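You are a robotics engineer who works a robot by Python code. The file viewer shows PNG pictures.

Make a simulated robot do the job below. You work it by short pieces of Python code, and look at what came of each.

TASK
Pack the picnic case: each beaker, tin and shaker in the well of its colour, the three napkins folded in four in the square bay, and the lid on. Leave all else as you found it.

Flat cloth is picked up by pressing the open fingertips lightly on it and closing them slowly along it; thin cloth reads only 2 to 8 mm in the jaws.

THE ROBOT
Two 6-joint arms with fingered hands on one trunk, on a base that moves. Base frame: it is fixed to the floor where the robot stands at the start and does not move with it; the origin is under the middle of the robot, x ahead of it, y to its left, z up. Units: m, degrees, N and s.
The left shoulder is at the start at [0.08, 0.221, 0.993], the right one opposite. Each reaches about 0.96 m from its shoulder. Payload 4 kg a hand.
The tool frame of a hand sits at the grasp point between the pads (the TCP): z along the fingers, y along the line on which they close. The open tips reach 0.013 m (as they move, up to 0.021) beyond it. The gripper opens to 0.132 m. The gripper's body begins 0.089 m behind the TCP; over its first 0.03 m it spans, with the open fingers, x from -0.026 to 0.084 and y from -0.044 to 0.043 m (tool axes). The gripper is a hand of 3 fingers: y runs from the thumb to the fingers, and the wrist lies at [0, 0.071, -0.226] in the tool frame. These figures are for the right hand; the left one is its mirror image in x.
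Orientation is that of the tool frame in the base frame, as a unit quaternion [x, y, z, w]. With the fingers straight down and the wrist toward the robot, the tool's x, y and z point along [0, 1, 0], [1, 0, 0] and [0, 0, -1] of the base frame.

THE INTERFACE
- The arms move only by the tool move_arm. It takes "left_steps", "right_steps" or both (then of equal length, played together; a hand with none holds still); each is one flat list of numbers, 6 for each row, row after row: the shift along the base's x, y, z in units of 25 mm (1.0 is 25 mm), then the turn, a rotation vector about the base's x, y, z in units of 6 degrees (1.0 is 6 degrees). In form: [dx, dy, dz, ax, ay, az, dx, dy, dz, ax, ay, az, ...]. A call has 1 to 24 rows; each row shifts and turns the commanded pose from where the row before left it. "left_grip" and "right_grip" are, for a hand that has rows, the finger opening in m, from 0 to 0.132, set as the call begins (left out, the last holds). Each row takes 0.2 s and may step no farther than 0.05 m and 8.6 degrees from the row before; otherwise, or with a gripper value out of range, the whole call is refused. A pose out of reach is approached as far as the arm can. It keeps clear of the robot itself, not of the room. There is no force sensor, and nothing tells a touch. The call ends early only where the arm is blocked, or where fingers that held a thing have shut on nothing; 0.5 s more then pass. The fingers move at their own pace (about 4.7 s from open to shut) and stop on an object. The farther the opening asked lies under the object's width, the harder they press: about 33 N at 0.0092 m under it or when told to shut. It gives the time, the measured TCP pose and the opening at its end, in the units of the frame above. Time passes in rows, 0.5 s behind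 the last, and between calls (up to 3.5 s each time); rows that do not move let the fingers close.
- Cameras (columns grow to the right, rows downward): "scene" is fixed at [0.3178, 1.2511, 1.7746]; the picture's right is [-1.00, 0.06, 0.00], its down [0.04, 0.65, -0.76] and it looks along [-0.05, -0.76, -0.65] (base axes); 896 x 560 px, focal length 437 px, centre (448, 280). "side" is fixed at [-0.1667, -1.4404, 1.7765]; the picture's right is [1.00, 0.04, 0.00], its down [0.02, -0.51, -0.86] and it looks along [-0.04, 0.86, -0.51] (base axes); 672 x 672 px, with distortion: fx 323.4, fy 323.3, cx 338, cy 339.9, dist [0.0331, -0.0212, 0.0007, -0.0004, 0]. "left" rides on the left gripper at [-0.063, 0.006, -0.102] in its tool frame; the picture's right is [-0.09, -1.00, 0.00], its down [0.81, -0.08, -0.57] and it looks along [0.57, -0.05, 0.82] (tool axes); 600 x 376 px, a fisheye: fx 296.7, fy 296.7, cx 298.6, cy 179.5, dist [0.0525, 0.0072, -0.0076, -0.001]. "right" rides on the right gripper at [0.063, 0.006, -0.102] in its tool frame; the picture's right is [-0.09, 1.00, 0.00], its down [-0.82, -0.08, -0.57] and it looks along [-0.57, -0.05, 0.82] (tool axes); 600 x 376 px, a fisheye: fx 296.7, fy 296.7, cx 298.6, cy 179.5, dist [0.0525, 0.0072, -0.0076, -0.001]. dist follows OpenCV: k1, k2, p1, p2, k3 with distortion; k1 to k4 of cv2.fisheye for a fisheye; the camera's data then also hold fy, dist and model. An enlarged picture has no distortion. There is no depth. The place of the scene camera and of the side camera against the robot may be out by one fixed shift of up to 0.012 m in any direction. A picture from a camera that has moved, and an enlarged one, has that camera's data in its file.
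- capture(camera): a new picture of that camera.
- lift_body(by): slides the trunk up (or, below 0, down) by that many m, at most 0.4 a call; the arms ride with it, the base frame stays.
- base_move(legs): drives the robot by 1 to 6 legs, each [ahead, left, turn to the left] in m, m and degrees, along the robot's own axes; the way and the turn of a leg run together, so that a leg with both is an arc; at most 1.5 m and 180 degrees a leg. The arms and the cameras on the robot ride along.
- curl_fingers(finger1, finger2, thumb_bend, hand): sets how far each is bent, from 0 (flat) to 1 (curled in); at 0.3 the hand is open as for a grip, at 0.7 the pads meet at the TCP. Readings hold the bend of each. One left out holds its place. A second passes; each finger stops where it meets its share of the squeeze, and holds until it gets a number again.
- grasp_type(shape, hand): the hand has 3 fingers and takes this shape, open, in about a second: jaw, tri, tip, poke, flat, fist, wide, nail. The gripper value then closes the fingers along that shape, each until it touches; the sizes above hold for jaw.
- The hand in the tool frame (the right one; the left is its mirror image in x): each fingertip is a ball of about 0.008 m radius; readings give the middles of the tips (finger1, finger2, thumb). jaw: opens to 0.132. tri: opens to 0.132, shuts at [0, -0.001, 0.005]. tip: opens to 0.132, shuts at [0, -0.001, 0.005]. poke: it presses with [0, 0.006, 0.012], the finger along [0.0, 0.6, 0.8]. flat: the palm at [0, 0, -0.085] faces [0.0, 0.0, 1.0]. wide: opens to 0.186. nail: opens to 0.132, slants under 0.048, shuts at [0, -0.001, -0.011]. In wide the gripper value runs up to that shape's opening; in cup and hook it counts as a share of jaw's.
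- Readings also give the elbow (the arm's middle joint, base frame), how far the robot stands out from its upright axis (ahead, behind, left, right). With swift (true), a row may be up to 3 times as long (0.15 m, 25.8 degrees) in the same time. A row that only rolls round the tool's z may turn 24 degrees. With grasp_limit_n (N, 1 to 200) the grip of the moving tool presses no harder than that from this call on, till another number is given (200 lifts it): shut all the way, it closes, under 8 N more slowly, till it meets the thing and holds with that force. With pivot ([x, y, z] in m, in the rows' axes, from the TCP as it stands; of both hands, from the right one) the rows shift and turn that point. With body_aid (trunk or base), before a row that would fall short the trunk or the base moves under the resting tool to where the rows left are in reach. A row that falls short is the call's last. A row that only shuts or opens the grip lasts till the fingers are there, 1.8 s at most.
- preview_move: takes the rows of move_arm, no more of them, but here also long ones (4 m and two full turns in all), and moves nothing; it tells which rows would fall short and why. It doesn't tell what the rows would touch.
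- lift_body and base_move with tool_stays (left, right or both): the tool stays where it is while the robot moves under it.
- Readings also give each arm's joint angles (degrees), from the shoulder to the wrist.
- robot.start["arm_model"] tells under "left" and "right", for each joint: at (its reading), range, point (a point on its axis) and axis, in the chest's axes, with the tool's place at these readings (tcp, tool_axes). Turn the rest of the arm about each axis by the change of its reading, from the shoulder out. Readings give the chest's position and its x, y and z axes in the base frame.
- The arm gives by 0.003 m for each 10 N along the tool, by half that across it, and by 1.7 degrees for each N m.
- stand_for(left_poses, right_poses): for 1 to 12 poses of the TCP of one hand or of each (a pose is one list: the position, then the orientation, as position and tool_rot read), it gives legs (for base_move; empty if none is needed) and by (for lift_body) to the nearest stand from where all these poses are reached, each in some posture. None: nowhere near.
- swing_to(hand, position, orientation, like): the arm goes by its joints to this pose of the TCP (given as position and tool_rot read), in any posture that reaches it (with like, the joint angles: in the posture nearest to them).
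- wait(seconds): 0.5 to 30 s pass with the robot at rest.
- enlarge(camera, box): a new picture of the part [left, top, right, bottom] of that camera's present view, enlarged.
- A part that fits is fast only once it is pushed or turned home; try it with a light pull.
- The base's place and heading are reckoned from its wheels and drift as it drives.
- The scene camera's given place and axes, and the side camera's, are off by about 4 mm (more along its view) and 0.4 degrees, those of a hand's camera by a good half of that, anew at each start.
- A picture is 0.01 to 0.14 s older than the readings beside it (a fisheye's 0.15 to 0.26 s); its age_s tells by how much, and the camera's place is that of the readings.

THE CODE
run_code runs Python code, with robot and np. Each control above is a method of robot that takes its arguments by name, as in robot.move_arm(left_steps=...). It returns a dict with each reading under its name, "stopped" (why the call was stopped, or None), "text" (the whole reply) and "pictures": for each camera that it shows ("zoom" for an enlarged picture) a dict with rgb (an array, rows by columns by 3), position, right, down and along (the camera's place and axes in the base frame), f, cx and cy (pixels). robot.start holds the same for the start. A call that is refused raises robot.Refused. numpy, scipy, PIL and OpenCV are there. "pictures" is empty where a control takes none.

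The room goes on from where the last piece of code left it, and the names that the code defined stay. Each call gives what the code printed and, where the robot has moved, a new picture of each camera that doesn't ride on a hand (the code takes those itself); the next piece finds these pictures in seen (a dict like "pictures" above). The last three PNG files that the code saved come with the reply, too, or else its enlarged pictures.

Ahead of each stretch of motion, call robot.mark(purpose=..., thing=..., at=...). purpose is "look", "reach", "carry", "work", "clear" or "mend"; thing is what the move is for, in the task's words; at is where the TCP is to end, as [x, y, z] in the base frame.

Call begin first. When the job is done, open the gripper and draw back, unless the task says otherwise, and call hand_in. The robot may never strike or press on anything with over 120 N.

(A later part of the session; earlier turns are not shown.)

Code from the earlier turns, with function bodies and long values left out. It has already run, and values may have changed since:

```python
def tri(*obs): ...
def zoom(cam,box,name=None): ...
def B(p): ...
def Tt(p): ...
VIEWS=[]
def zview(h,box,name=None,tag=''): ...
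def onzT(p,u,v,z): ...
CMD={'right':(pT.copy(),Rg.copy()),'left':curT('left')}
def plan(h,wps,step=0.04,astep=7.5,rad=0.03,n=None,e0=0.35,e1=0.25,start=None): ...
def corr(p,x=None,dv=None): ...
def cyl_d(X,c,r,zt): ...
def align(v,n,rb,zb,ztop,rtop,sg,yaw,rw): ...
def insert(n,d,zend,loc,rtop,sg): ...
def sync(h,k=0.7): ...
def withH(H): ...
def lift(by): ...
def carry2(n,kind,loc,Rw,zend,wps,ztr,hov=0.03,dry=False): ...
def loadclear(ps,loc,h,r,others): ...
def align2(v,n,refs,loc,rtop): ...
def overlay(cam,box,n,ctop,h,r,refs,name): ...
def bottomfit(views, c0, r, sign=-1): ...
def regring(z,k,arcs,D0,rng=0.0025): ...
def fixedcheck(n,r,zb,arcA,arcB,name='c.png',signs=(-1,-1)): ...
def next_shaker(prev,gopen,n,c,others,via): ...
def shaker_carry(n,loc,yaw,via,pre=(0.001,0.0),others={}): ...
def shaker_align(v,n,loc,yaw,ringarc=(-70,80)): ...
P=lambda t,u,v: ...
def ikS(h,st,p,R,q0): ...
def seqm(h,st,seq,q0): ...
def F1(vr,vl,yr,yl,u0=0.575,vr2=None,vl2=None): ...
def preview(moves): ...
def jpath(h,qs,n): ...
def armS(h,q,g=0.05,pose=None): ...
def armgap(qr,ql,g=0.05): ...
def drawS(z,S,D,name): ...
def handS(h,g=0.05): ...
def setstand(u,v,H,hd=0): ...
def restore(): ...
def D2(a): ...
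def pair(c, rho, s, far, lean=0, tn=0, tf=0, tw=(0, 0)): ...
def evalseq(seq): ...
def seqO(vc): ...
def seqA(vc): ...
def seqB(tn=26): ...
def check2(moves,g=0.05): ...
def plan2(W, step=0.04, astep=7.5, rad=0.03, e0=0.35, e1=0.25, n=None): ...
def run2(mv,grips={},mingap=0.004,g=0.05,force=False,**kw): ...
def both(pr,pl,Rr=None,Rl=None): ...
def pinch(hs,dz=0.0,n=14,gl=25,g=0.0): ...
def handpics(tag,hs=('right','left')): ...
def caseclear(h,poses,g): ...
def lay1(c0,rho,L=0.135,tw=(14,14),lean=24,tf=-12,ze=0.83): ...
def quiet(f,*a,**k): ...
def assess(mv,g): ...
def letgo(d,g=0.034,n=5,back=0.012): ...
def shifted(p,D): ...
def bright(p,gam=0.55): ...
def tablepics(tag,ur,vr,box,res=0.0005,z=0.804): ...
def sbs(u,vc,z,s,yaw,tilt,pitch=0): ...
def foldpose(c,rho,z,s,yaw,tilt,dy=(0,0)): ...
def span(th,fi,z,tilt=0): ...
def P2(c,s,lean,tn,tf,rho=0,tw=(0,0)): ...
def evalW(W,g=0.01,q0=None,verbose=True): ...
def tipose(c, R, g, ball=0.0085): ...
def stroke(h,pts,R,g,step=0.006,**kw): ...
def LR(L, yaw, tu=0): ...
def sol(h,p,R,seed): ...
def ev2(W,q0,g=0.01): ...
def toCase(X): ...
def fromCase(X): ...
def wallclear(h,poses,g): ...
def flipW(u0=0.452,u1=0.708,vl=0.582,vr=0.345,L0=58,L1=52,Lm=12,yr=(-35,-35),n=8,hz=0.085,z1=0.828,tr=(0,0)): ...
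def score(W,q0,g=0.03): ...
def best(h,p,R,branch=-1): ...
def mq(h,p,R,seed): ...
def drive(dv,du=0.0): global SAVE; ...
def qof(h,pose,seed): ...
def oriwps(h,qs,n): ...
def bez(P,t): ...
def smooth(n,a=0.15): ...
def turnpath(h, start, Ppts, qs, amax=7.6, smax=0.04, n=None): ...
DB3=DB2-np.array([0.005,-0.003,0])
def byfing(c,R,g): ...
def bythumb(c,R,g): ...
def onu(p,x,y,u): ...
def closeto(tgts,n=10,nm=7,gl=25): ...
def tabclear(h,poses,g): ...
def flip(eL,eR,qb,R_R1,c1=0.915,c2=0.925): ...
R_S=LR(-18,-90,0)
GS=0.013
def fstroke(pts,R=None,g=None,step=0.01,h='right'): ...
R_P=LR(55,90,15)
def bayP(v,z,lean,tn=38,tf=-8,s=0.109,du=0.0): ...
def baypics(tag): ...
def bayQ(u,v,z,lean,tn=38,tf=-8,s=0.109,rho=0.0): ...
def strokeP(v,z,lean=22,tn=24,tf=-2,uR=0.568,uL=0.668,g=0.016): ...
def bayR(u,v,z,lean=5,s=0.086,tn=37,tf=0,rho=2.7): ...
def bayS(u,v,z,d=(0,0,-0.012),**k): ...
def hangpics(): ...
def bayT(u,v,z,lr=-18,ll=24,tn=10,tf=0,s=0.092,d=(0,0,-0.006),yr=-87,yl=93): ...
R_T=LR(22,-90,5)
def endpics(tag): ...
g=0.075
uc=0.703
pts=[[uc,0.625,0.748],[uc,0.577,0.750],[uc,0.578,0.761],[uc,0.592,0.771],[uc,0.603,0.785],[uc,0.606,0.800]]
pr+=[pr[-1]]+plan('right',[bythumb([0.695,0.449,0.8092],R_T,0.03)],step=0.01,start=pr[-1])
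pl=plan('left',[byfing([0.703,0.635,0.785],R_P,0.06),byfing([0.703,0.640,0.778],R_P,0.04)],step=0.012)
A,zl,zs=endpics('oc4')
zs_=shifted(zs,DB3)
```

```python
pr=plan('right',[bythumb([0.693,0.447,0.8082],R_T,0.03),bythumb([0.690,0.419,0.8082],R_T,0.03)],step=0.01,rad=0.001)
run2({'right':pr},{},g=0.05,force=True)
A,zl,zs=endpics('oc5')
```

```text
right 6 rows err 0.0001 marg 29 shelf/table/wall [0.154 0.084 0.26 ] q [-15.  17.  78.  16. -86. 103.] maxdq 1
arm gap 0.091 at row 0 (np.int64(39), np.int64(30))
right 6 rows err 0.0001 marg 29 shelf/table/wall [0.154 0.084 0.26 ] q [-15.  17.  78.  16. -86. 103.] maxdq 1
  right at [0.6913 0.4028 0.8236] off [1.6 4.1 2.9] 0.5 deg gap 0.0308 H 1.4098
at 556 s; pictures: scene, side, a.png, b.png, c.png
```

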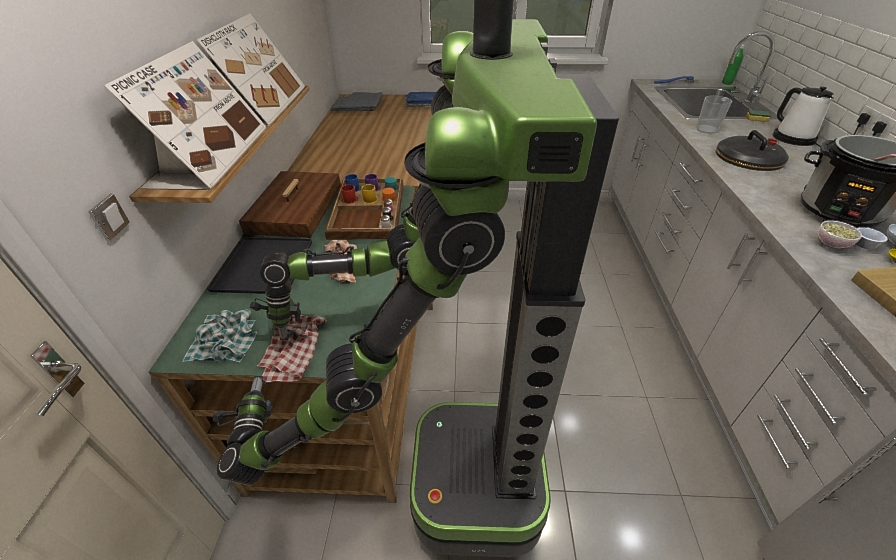

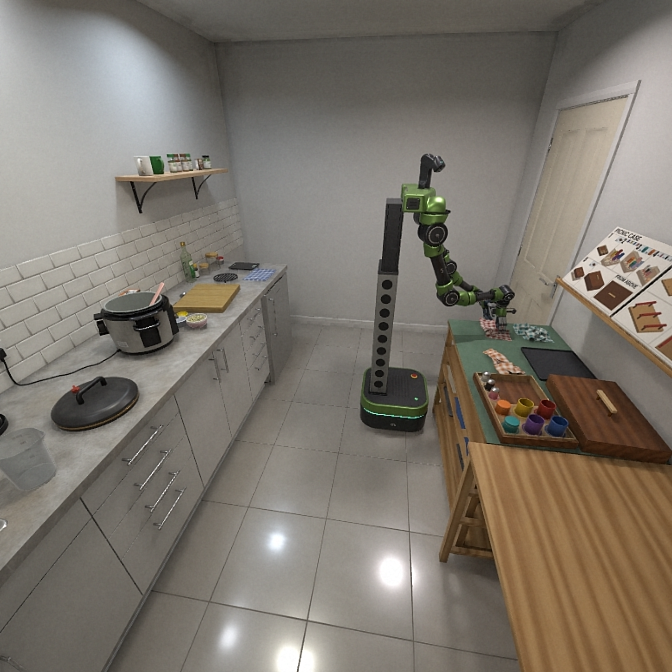

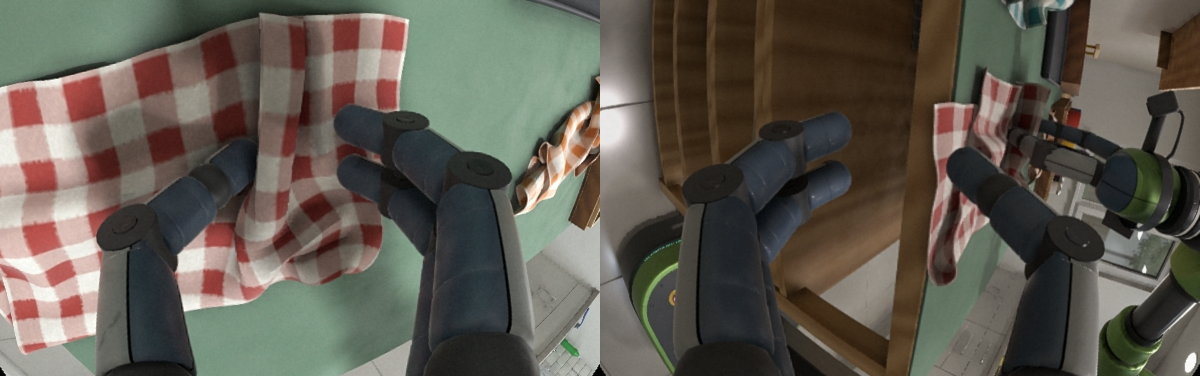

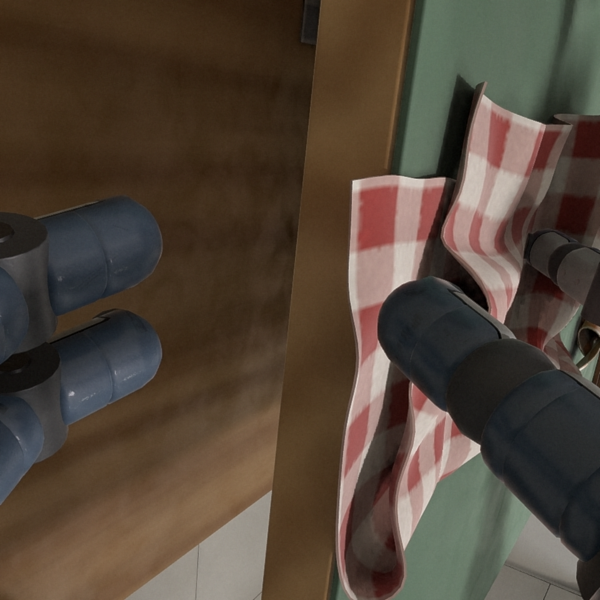

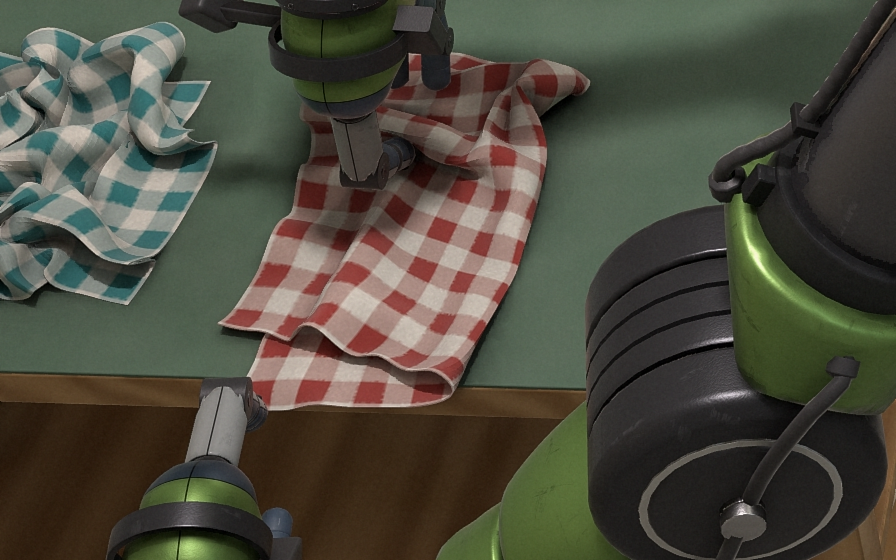

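```python
zs_=shifted(zs,DB3)
X,e=tri((corr(zl),482,83),(zs_,220,324)); print('outer',Tt(X).round(4),e); print('inner',onzT(corr(zl),352,180,0.798).round(4))
co=Tt(X)
p0=np.array([co[0]-0.024,co[1]-0.036,0.8082])
pr=plan('right',[bythumb([0.69,0.42,0.85],R_T,0.03),byfing([p0[0],p0[1]-0.005,0.85],R_S,GS),byfing(p0,R_S,GS)],step=0.028,rad=0.015)
pr+=[pr[-1]]+plan('right',[byfing(p0+[-0.015,0.035,0],R_S,GS)],step=0.01,start=pr[-1])
run2({'right':pr},{'right':GS},g=0.04,force=True)
handpics('oc6'); zs=zoom('scene',[250,345,320,395],'c.png')
```

```text
outer [0.7493 0.5373 0.8074] [0.0015, 0.0015]
inner [0.7236 0.5897 0.798 ]
right 18 rows err 0.0001 marg 23 shelf/table/wall [0.091 0.084 0.218] q [-13.  25.  58.  59. -75.  92.] maxdq 7
arm gap 0.011 at row 17 (np.int64(32), np.int64(30))
right 18 rows err 0.0001 marg 23 shelf/table/wall [0.091 0.084 0.218] q [-13.  25.  58.  59. -75.  92.] maxdq 7
  right at [0.711  0.5505 0.8186] off [0.7 1.5 1. ] 0.3 deg gap 0.0125 H 1.4098
at 560 s; pictures: scene, side, a.png, b.png, c.png
```

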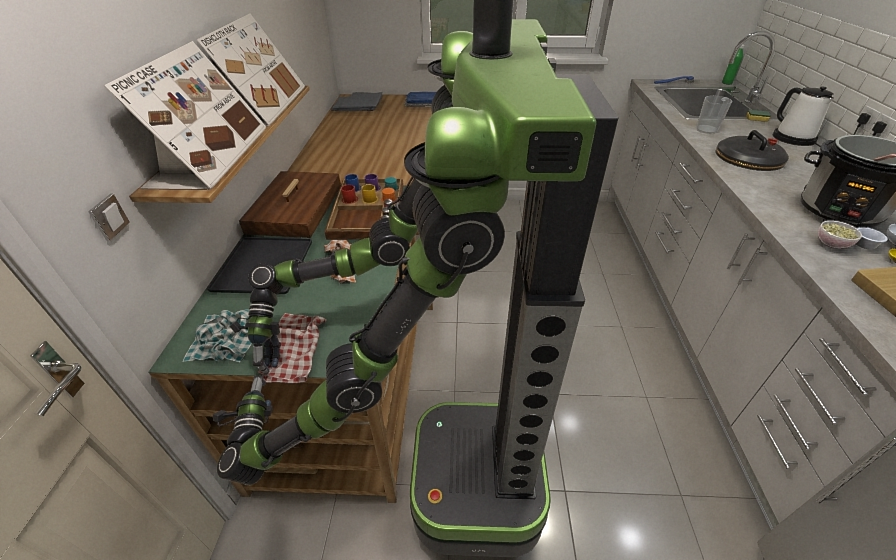

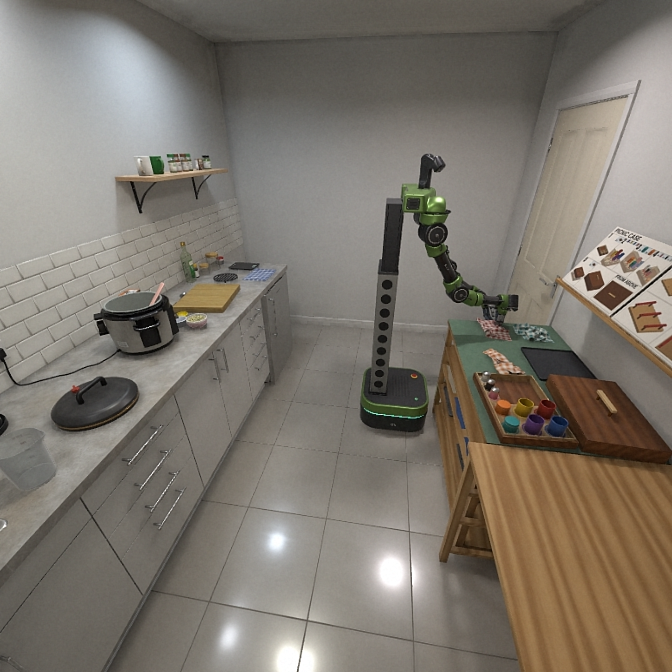

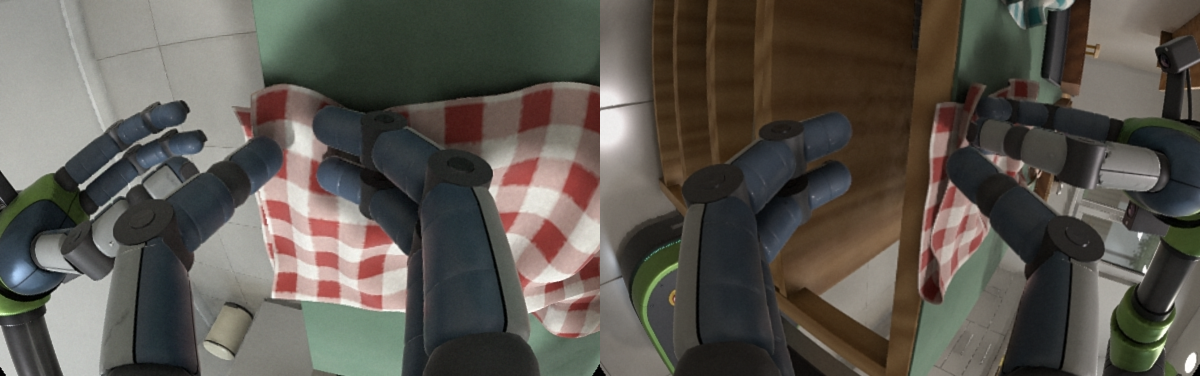

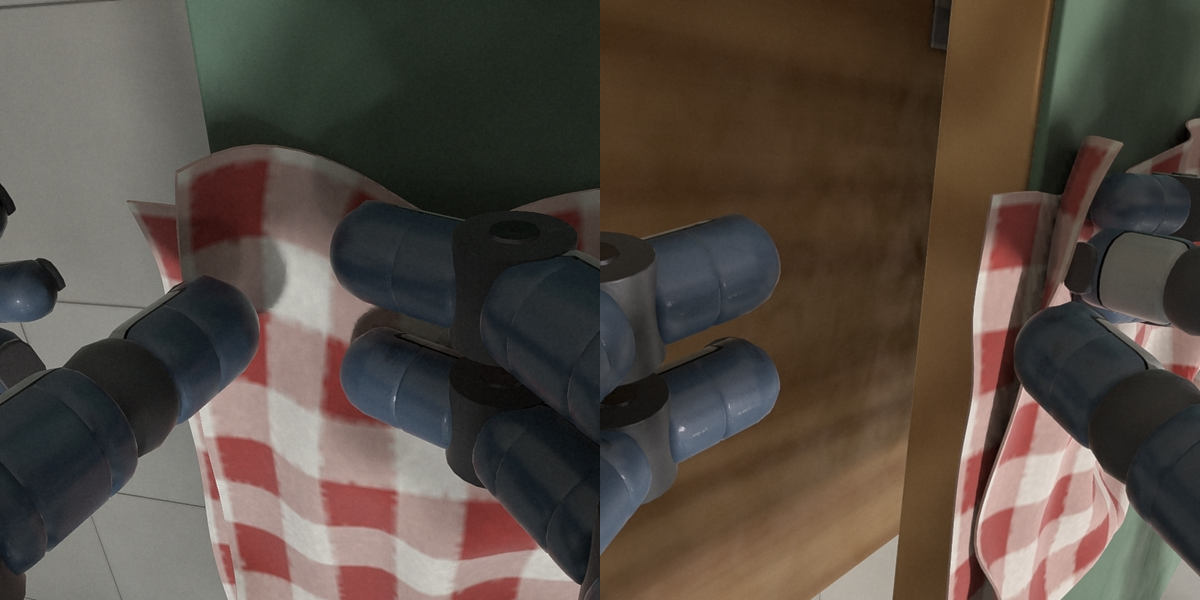

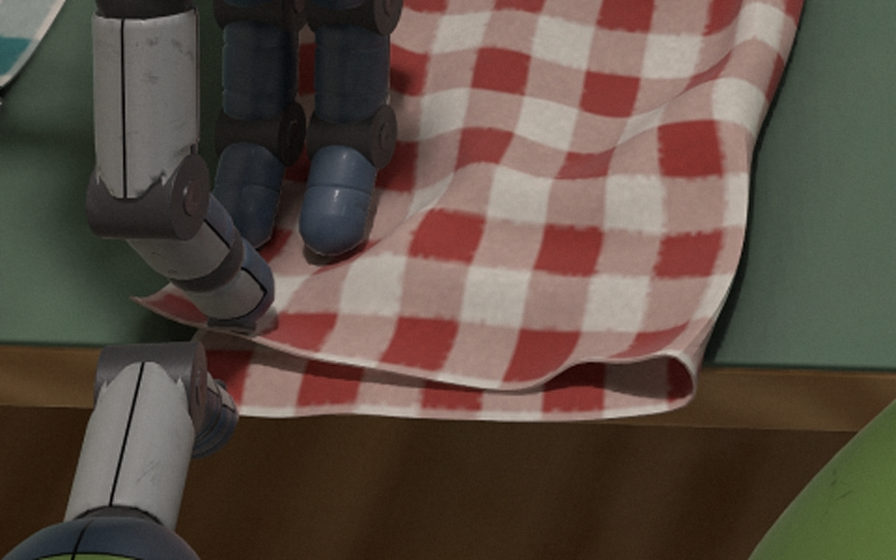

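```python
zr,zl=VIEWS[-2],VIEWS[-1]
Xo=Tt(tri((corr(zr),177,172),(corr(zl),488,137))[0]); Xi=Tt(tri((corr(zr),127,200),(corr(zl),393,195))[0]); print(Xo.round(4),Xi.round(4))
p1=p0+[-0.015,0.035,0]; d=Xi-Xo; d=np.array([d[0]-0.002,d[1]-0.003,0]); print(d,p1+d)
pr=plan('right',[byfing(p1+d,R_S,GS)],step=0.008)
pl=plan('left',[byfing([0.706,0.655,0.780],R_P,0.04)],step=0.01)
run2({'right':pr,'left':pl},{},g=0.04,force=True)
handpics('oc7'); zs=zoom('scene',[250,345,320,395],'c.png')
```

```text
[0.7372 0.5713 0.8105] [0.7259 0.5894 0.7987]
[-0.0133  0.0152  0.    ] [0.697  0.5515 0.8082]
right 5 rows err 0.0000 marg 41 shelf/table/wall [0.129 0.084 0.235] q [-15.  23.  61.  58. -74.  94.] maxdq 1
left 5 rows err 0.0001 marg 17 shelf/table/wall [0.497 0.124 0.268] q [ 16.  29.  25.  92. -98.  47.] maxdq 1
arm gap 0.007 at row 4 (np.int64(34), np.int64(32))
right 5 rows err 0.0000 marg 41 shelf/table/wall [0.129 0.084 0.235] q [-15.  23.  61.  58. -74.  94.] maxdq 1
left 5 rows err 0.0001 marg 17 shelf/table/wall [0.497 0.124 0.268] q [ 16.  29.  25.  92. -98.  47.] maxdq 1
  right at [0.6986 0.566  0.819 ] off [1.5 1.8 1.4] 0.4 deg gap 0.0112 H 1.4098
  left at [0.7043 0.6452 0.8058] off [-0.4  2.5 -0.3] 0.1 deg gap 0.0392 H 1.4098
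at 561 s; pictures: scene, side, a.png, b.png, c.png
```

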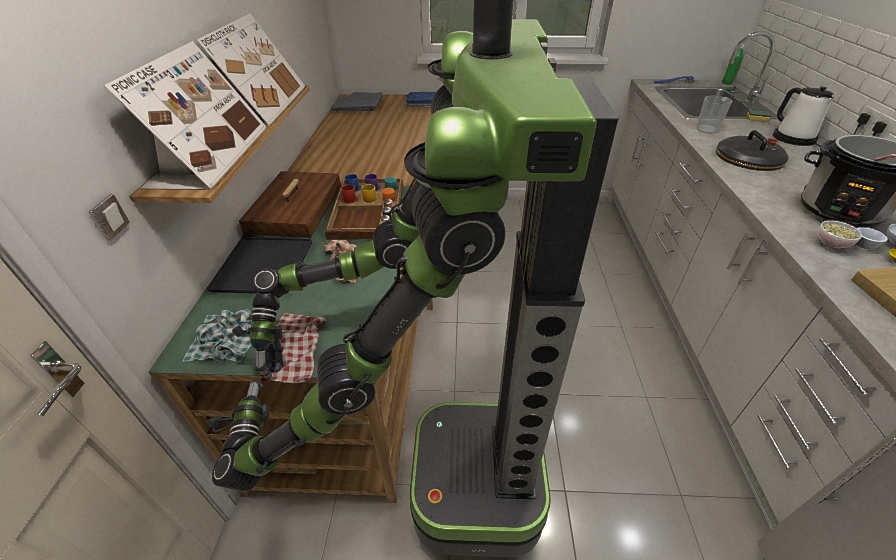

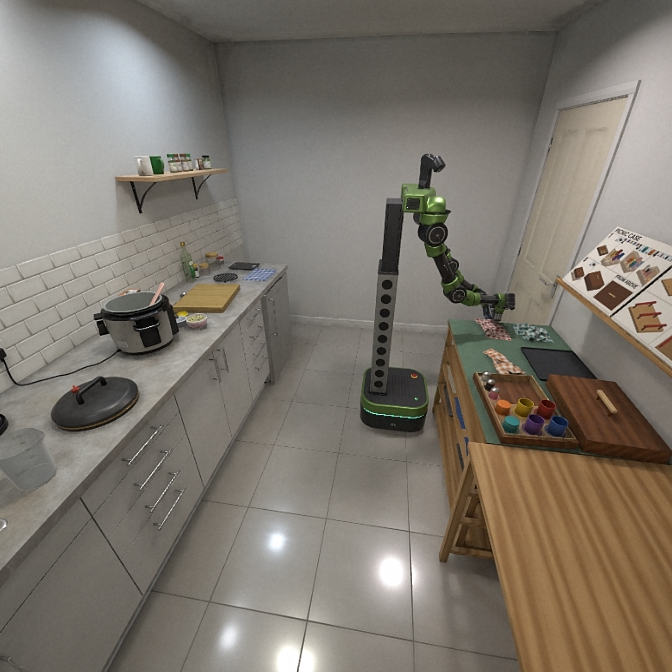

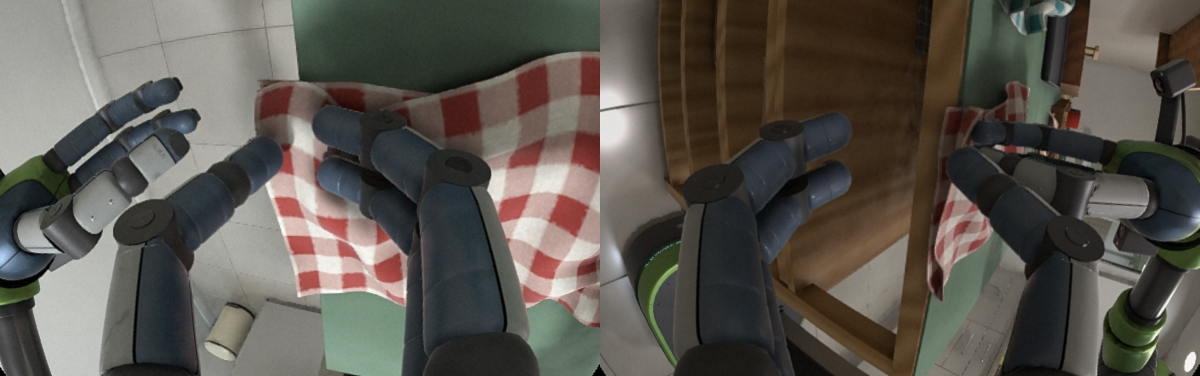

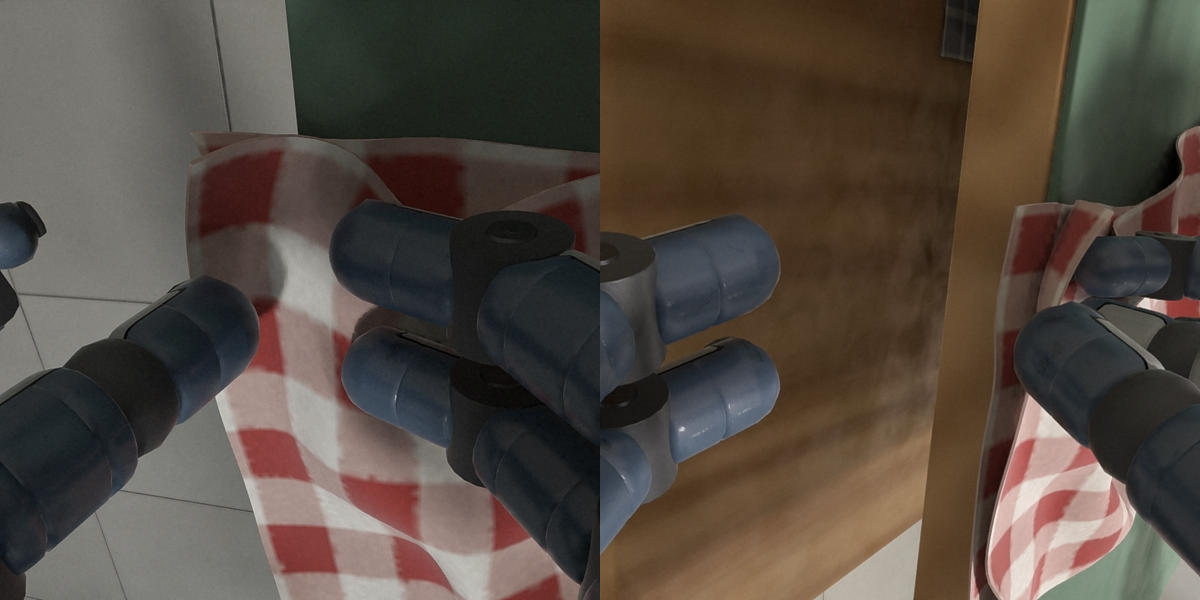

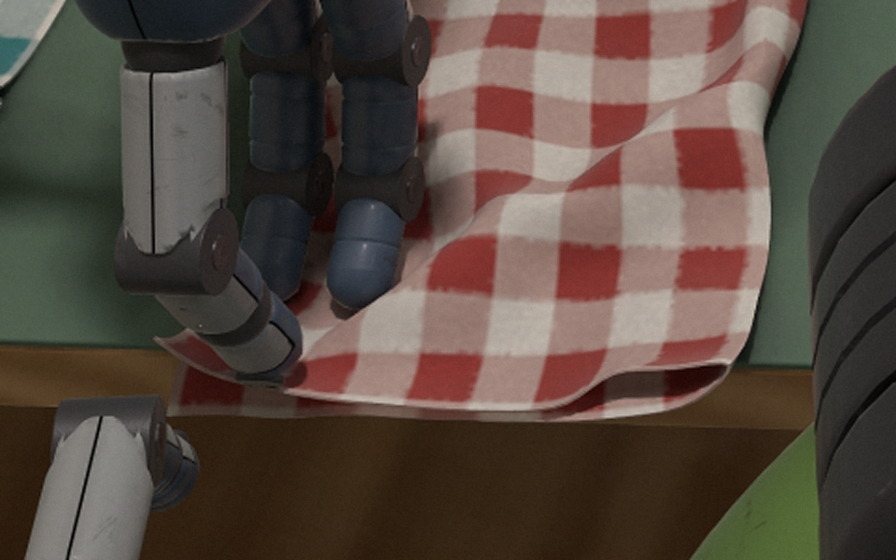

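```python
CL=np.array([0.711,0.579,0.798])
pr=plan('right',[byfing([0.697,0.5505,0.835],R_S,GS),byfing([0.622,0.534,0.835],R_S,GS),byfing([0.620,0.534,0.822],R_S,GS)],step=0.028,rad=0.012)
pl=[CMD['left']]*3+plan('left',[byfing(CL+[0,0,-0.019],R_P,0.04),byfing(CL,R_P,0.04)],step=0.02,rad=0.006)
print(len(pr),len(pl))
run2({'right':pr,'left':pl},{},g=0.04,force=True)
handpics('oc8'); zs=zoom('scene',[250,345,320,395],'c.png')
```

```text
7 10
right 10 rows err 0.0001 marg 36 shelf/table/wall [0.131 0.095 0.246] q [-16.   9.  83.  56. -77. 101.] maxdq 6
left 10 rows err 0.0001 marg 17 shelf/table/wall [0.435 0.071 0.263] q [  7.  21.  43.  97. -89.  55.] maxdq 5
arm gap 0.010 at row 0 (np.int64(34), np.int64(34))
right 10 rows err 0.0001 marg 36 shelf/table/wall [0.131 0.095 0.246] q [-16.   9.  83.  56. -77. 101.] maxdq 6
left 10 rows err 0.0001 marg 17 shelf/table/wall [0.435 0.071 0.263] q [  7.  21.  43.  97. -89.  55.] maxdq 5
  right at [0.6201 0.5483 0.8312] off [ 0.1  1.6 -0.2] 0.3 deg gap 0.0117 H 1.4098
  left at [0.7093 0.5687 0.8242] off [-0.4  2.1  0.1] 0.1 deg gap 0.0394 H 1.4098
at 565 s; pictures: scene, side, a.png, b.png, c.png
```

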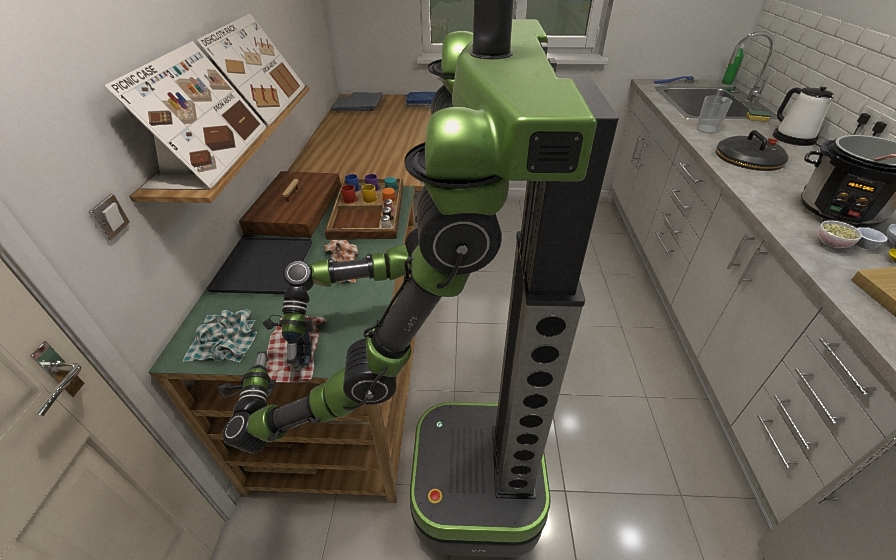

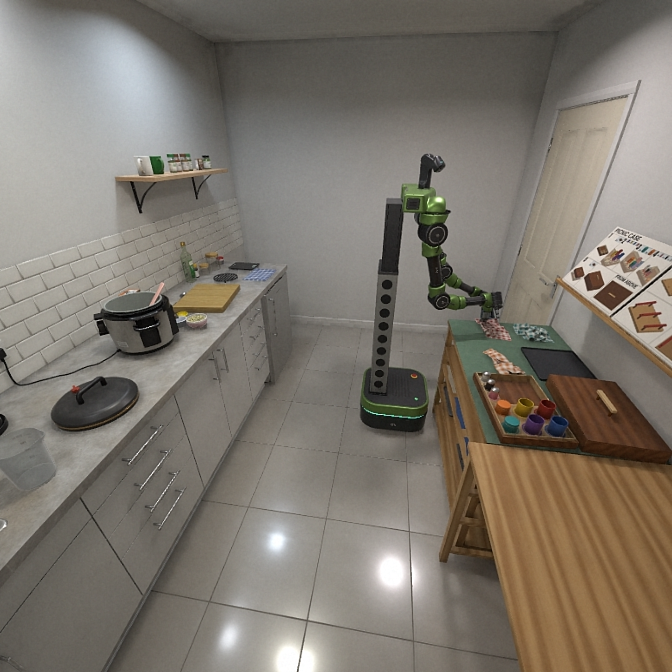

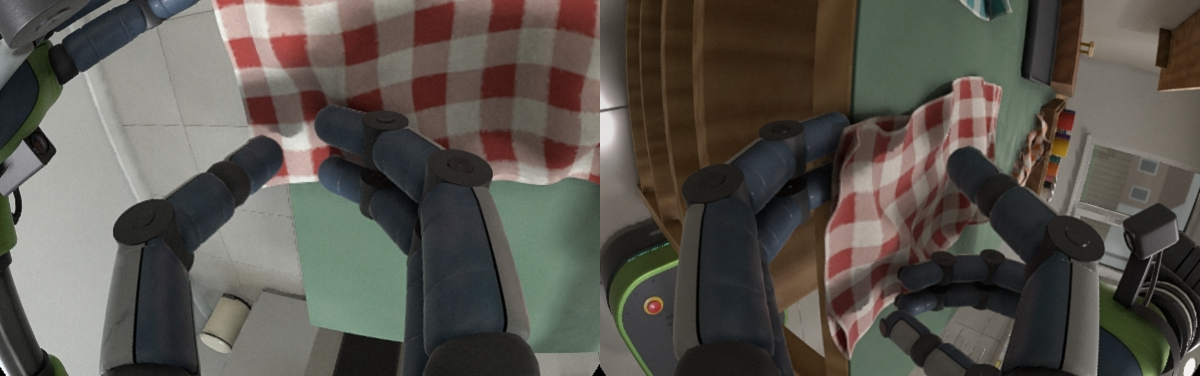

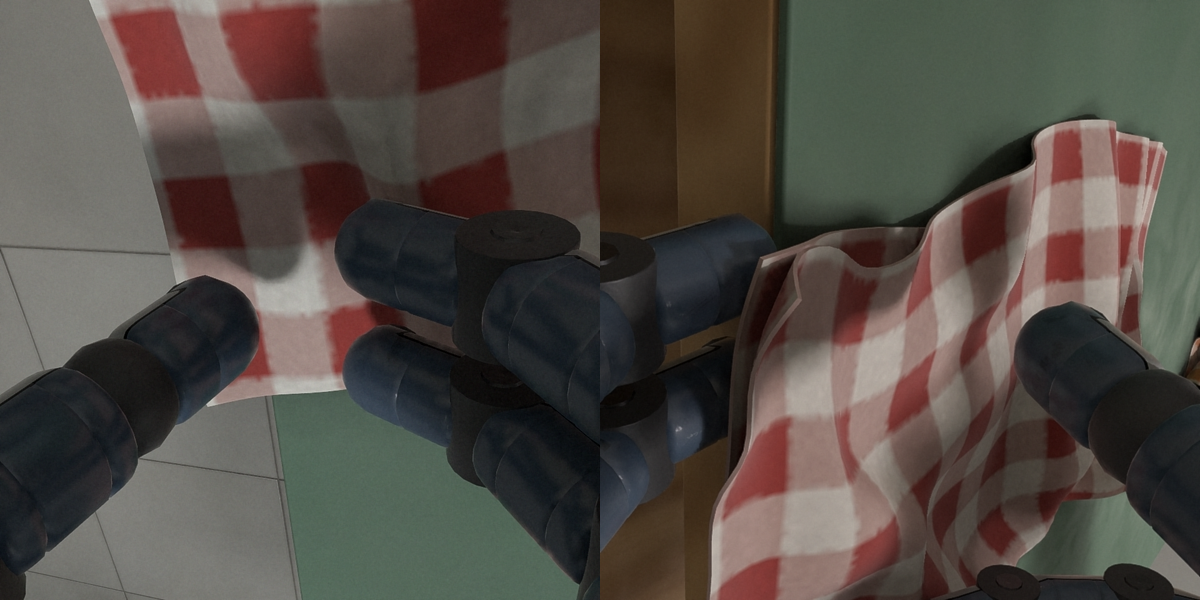

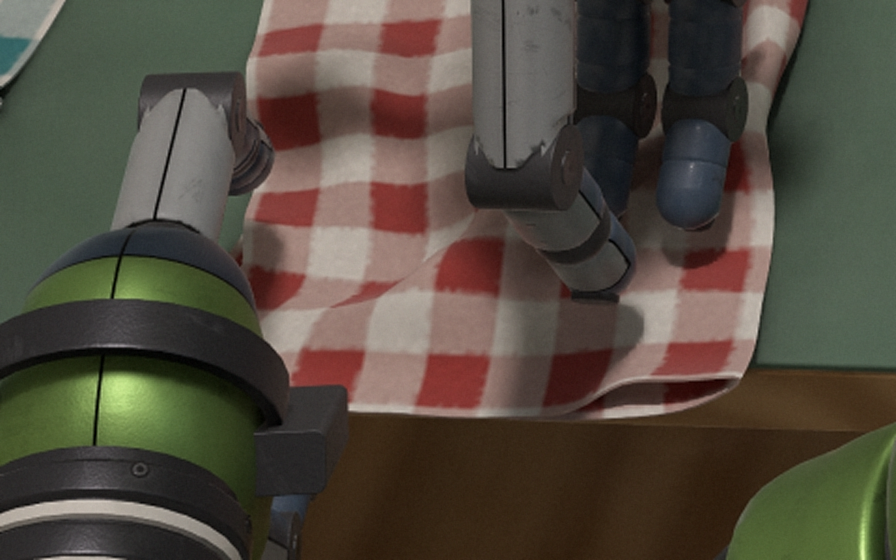

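```python
closeto({'left':byfing(CL+[-0.002,-0.001,0.001],R_P,0.002)})
fstroke([[0.616,0.536,0.8078],[0.613,0.549,0.8078]],step=0.008)
handpics('oc9'); zs=zoom('scene',[250,345,320,395],'c.png')
```

```text
left 10 rows err 0.0001 marg 24 shelf/table/wall [0.438 0.079 0.264] q [  8.  24.  35.  96. -91.  51.] maxdq 1
  left at [0.7083 0.5787 0.81  ] off [0.6 2.2 0.4] 0.1 deg gap 0.0 H 1.4098
left [[-0.0122, 0.0079, 0.0072], [0.0119, 0.0148, 0.0019], [-0.0001, -0.0002, 0.003]]
right 6 rows err 0.0001 marg 38 shelf/table/wall [0.201 0.084 0.324] q [-18.   9.  81.  57. -74. 100.] maxdq 1
arm gap 0.049 at row 5 (np.int64(39), np.int64(45))
right 6 rows err 0.0001 marg 38 shelf/table/wall [0.201 0.084 0.324] q [-18.   9.  81.  57. -74. 100.] maxdq 1
  right at [0.6137 0.5623 0.8187] off [0.7 0.6 1.5] 0.3 deg gap 0.0119 H 1.4098
at 569 s; pictures: scene, side, a.png, b.png, c.png
```

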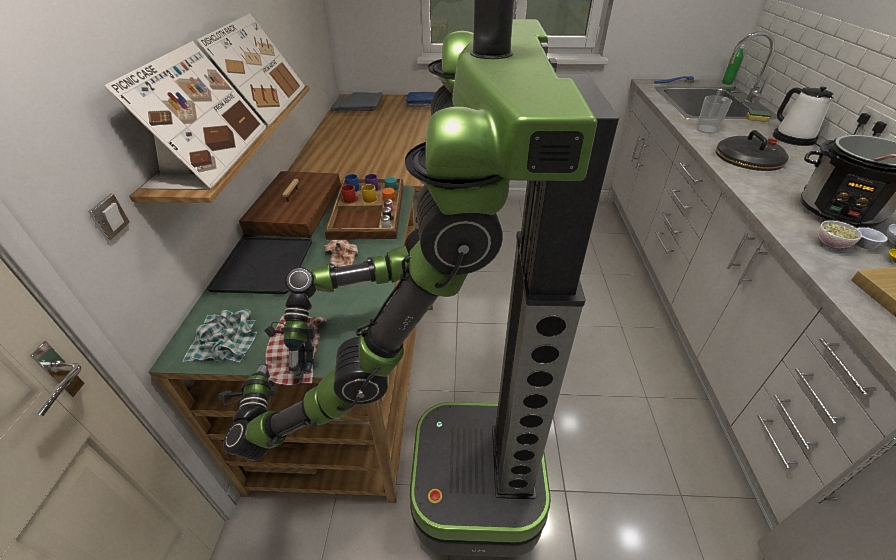

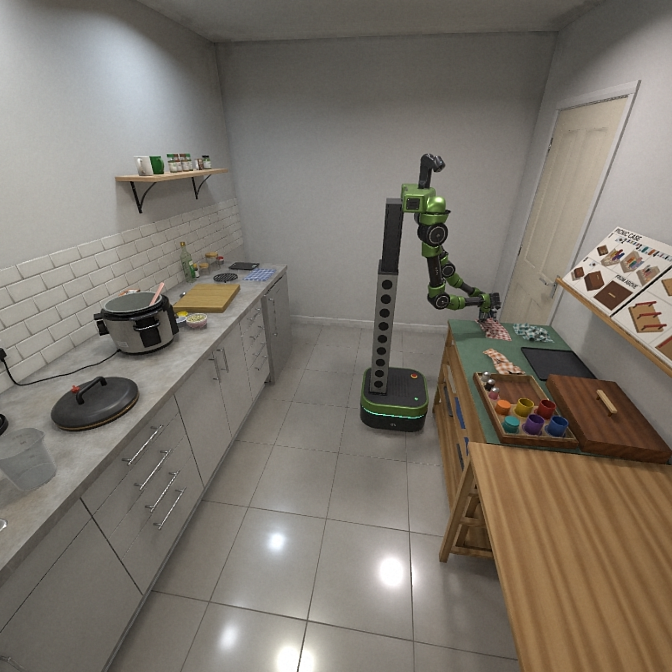

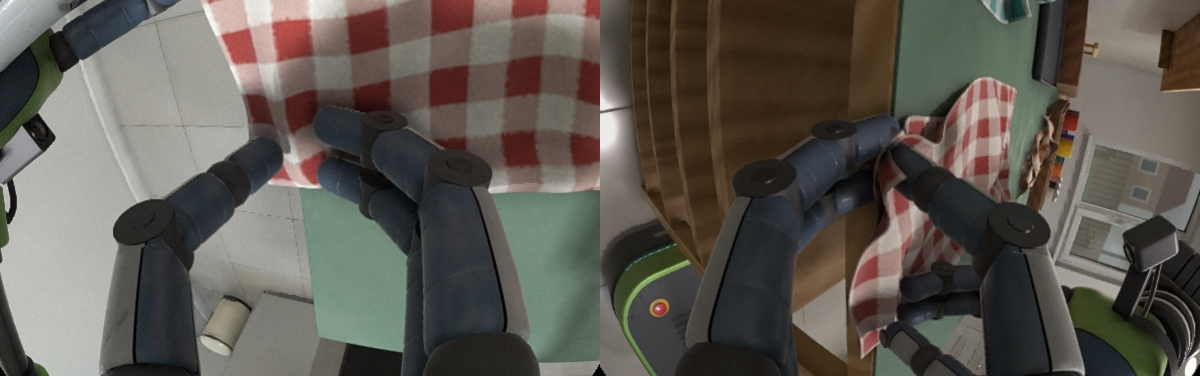

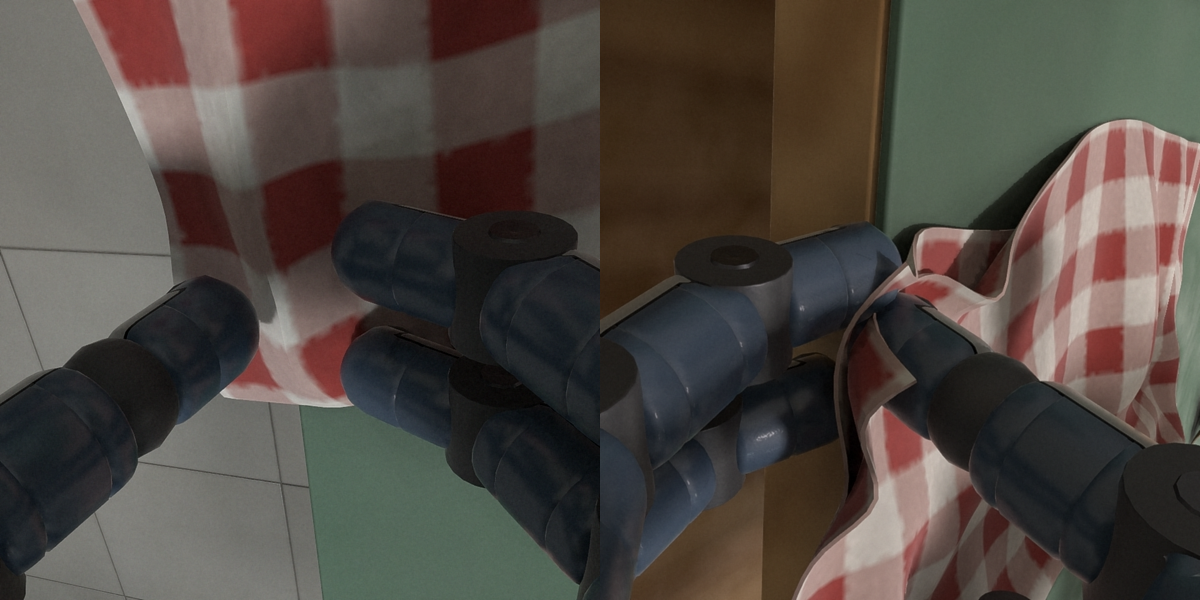

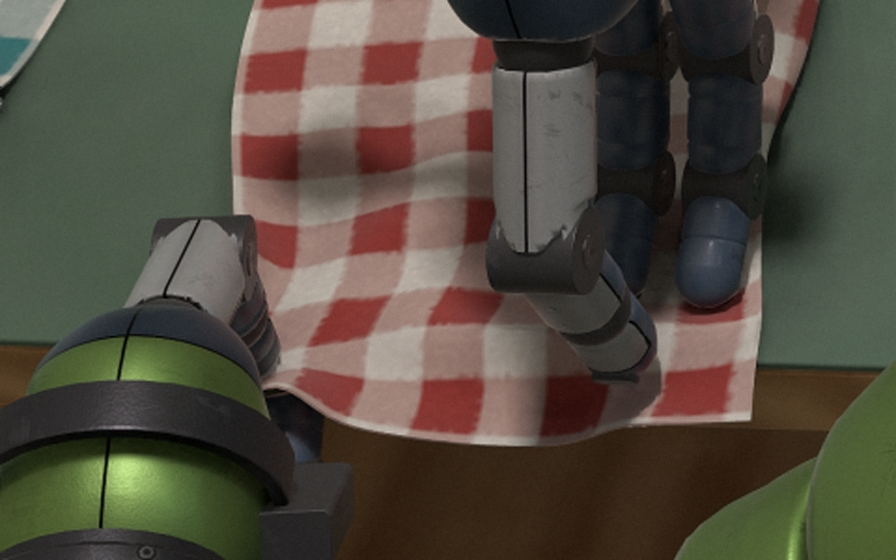

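```python
zs_=shifted(zs,DB3); print(onzT(zs_,750,420,0.799).round(4), onzT(corr(VIEWS[-2]),222,400,0.799).round(4))
R_N=LR(55,-90,52); CN=np.array([0.609,0.578,0.798])
W=[(np.array([0.600,0.566,0.858]),LR(0,-90,10)),bythumb(CN+[-0.035,0.040,0.0],R_N,0.04),bythumb(CN+[-0.02,0.028,-0.020],R_N,0.04),bythumb(CN+[0,0,-0.019],R_N,0.04),bythumb(CN,R_N,0.04)]
pr=plan('right',W,step=0.035,rad=0.012)
robot.mark(purpose='reach',thing='red napkin',at=B(pr[-1][0]).tolist())
print(tabclear('right',pr,0.04))
run2({'right':pr},{'right':0.04},g=0.04,force=True)
handpics('oc10'); zs=zoom('scene',[250,345,320,395],'c.png')
```

```text
[0.5883 0.5794 0.799 ] [0.5861 0.589  0.799 ]
[0.001, 0.013, 0.029, 0.037, 0.038, 0.037, 0.036, 0.034, 0.033, 0.032, 0.031, 0.03, 0.03, 0.011, 0.008, -0.001, -0.001]
right 17 rows err 0.0000 marg 41 shelf/table/wall [0.216 0.031 0.335] q [-56.   8.  74. -35. -65. 117.] maxdq 9
arm gap 0.008 at row 11 (np.int64(69), np.int64(81))
right 17 rows err 0.0000 marg 41 shelf/table/wall [0.216 0.031 0.335] q [-56.   8.  74. -35. -65. 117.] maxdq 9
  right at [0.6063 0.5653 0.8224] off [ 0.5  1.6 -0.4] 0.3 deg gap 0.0392 H 1.4098
at 573 s; pictures: scene, side, a.png, b.png, c.png
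```

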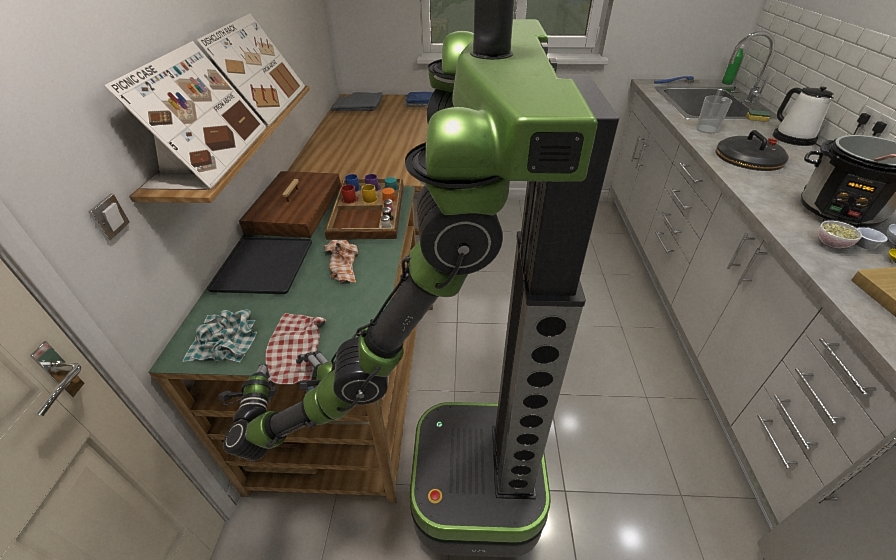

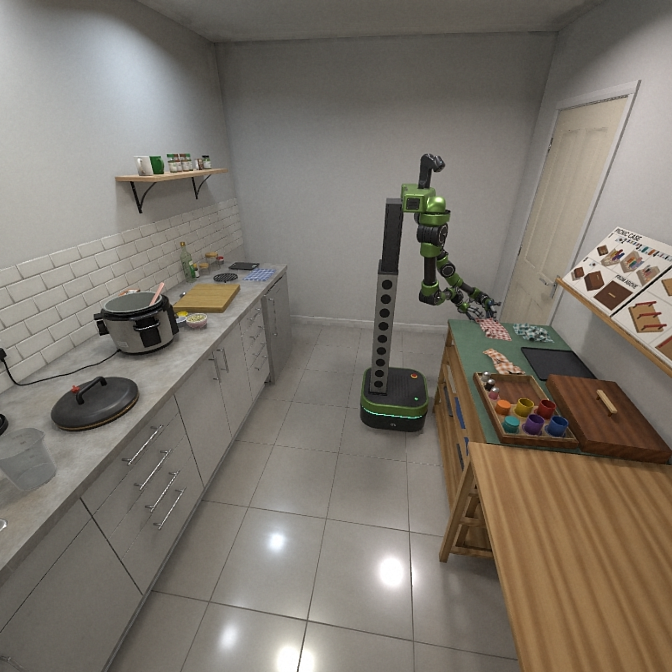

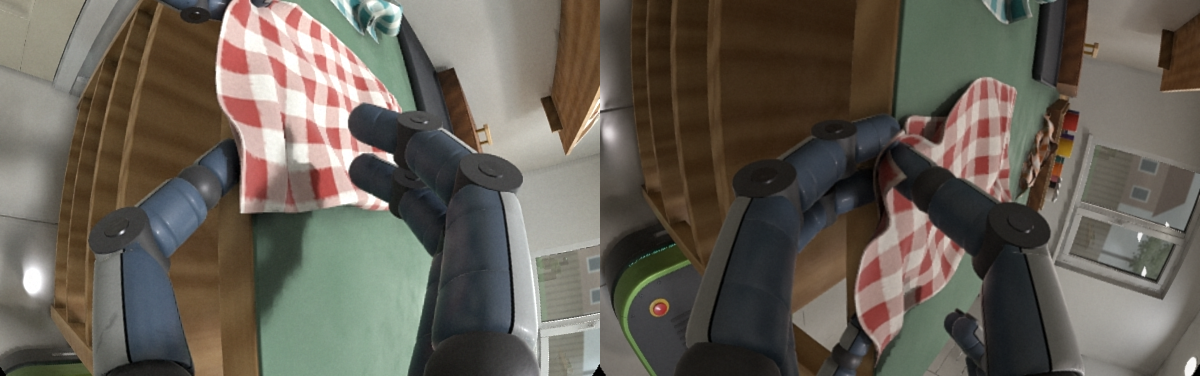

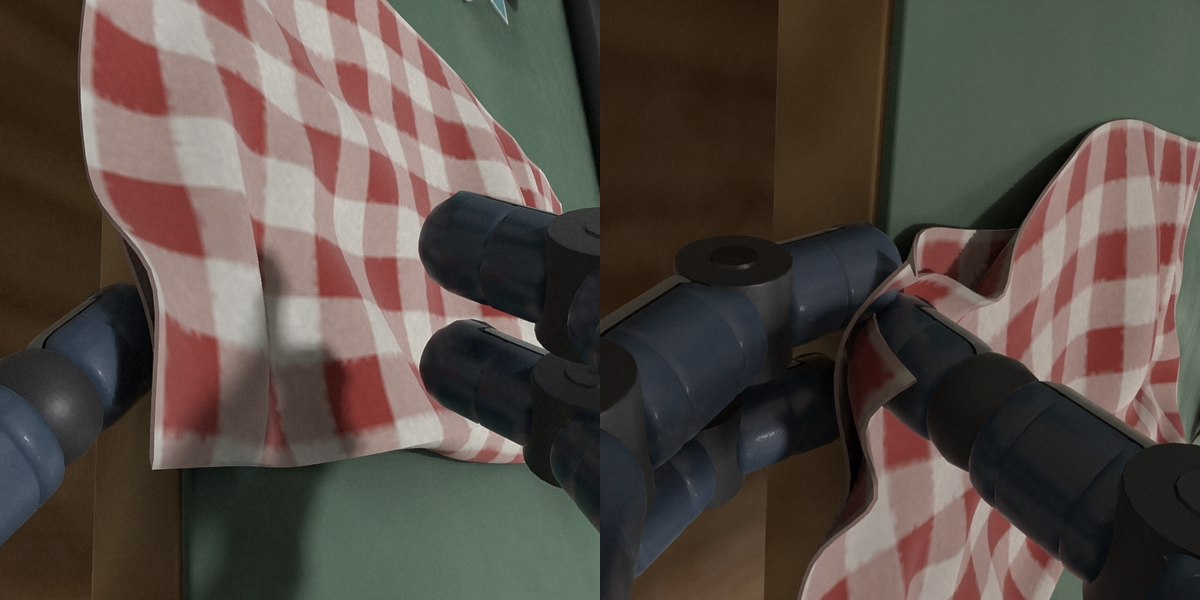

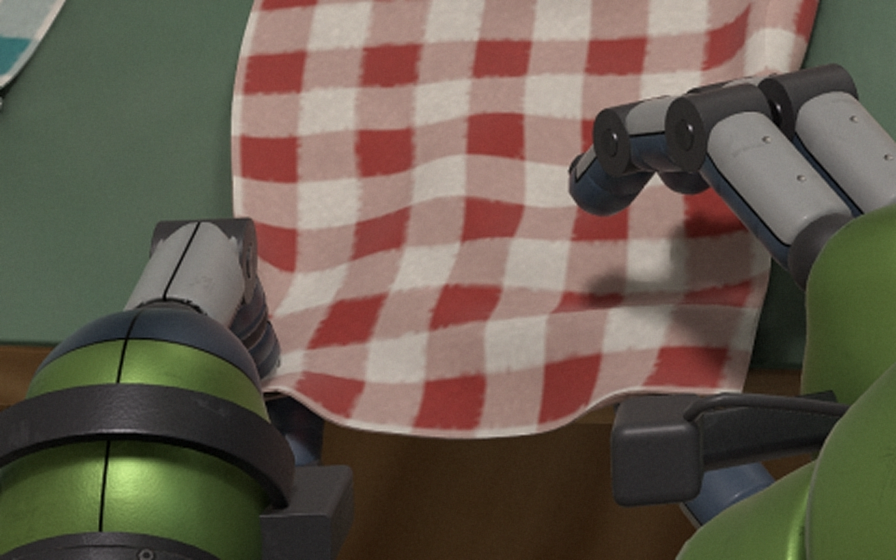

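```python
closeto({'right':bythumb(CN+[-0.003,-0.001,0.001],R_N,0.002)})
handpics('oc11')
sN=float(np.linalg.norm((CMD['left'][0]-CMD['right'][0])[:2])); print(sN)
```

```text
right 10 rows err 0.0000 marg 50 shelf/table/wall [0.493 0.036 0.447] q [-57.  10.  70. -36. -63. 120.] maxdq 1
  right at [0.6026 0.5746 0.8094] off [-0.2  1.1  1.2] 0.4 deg gap 0.0 H 1.4099
right [[0.0127, 0.0038, 0.005], [-0.0118, 0.009, 0.0068], [0.0009, -0.0107, 0.004]]
0.10489912516452793
at 575 s; pictures: scene, side, a.png, b.png
```

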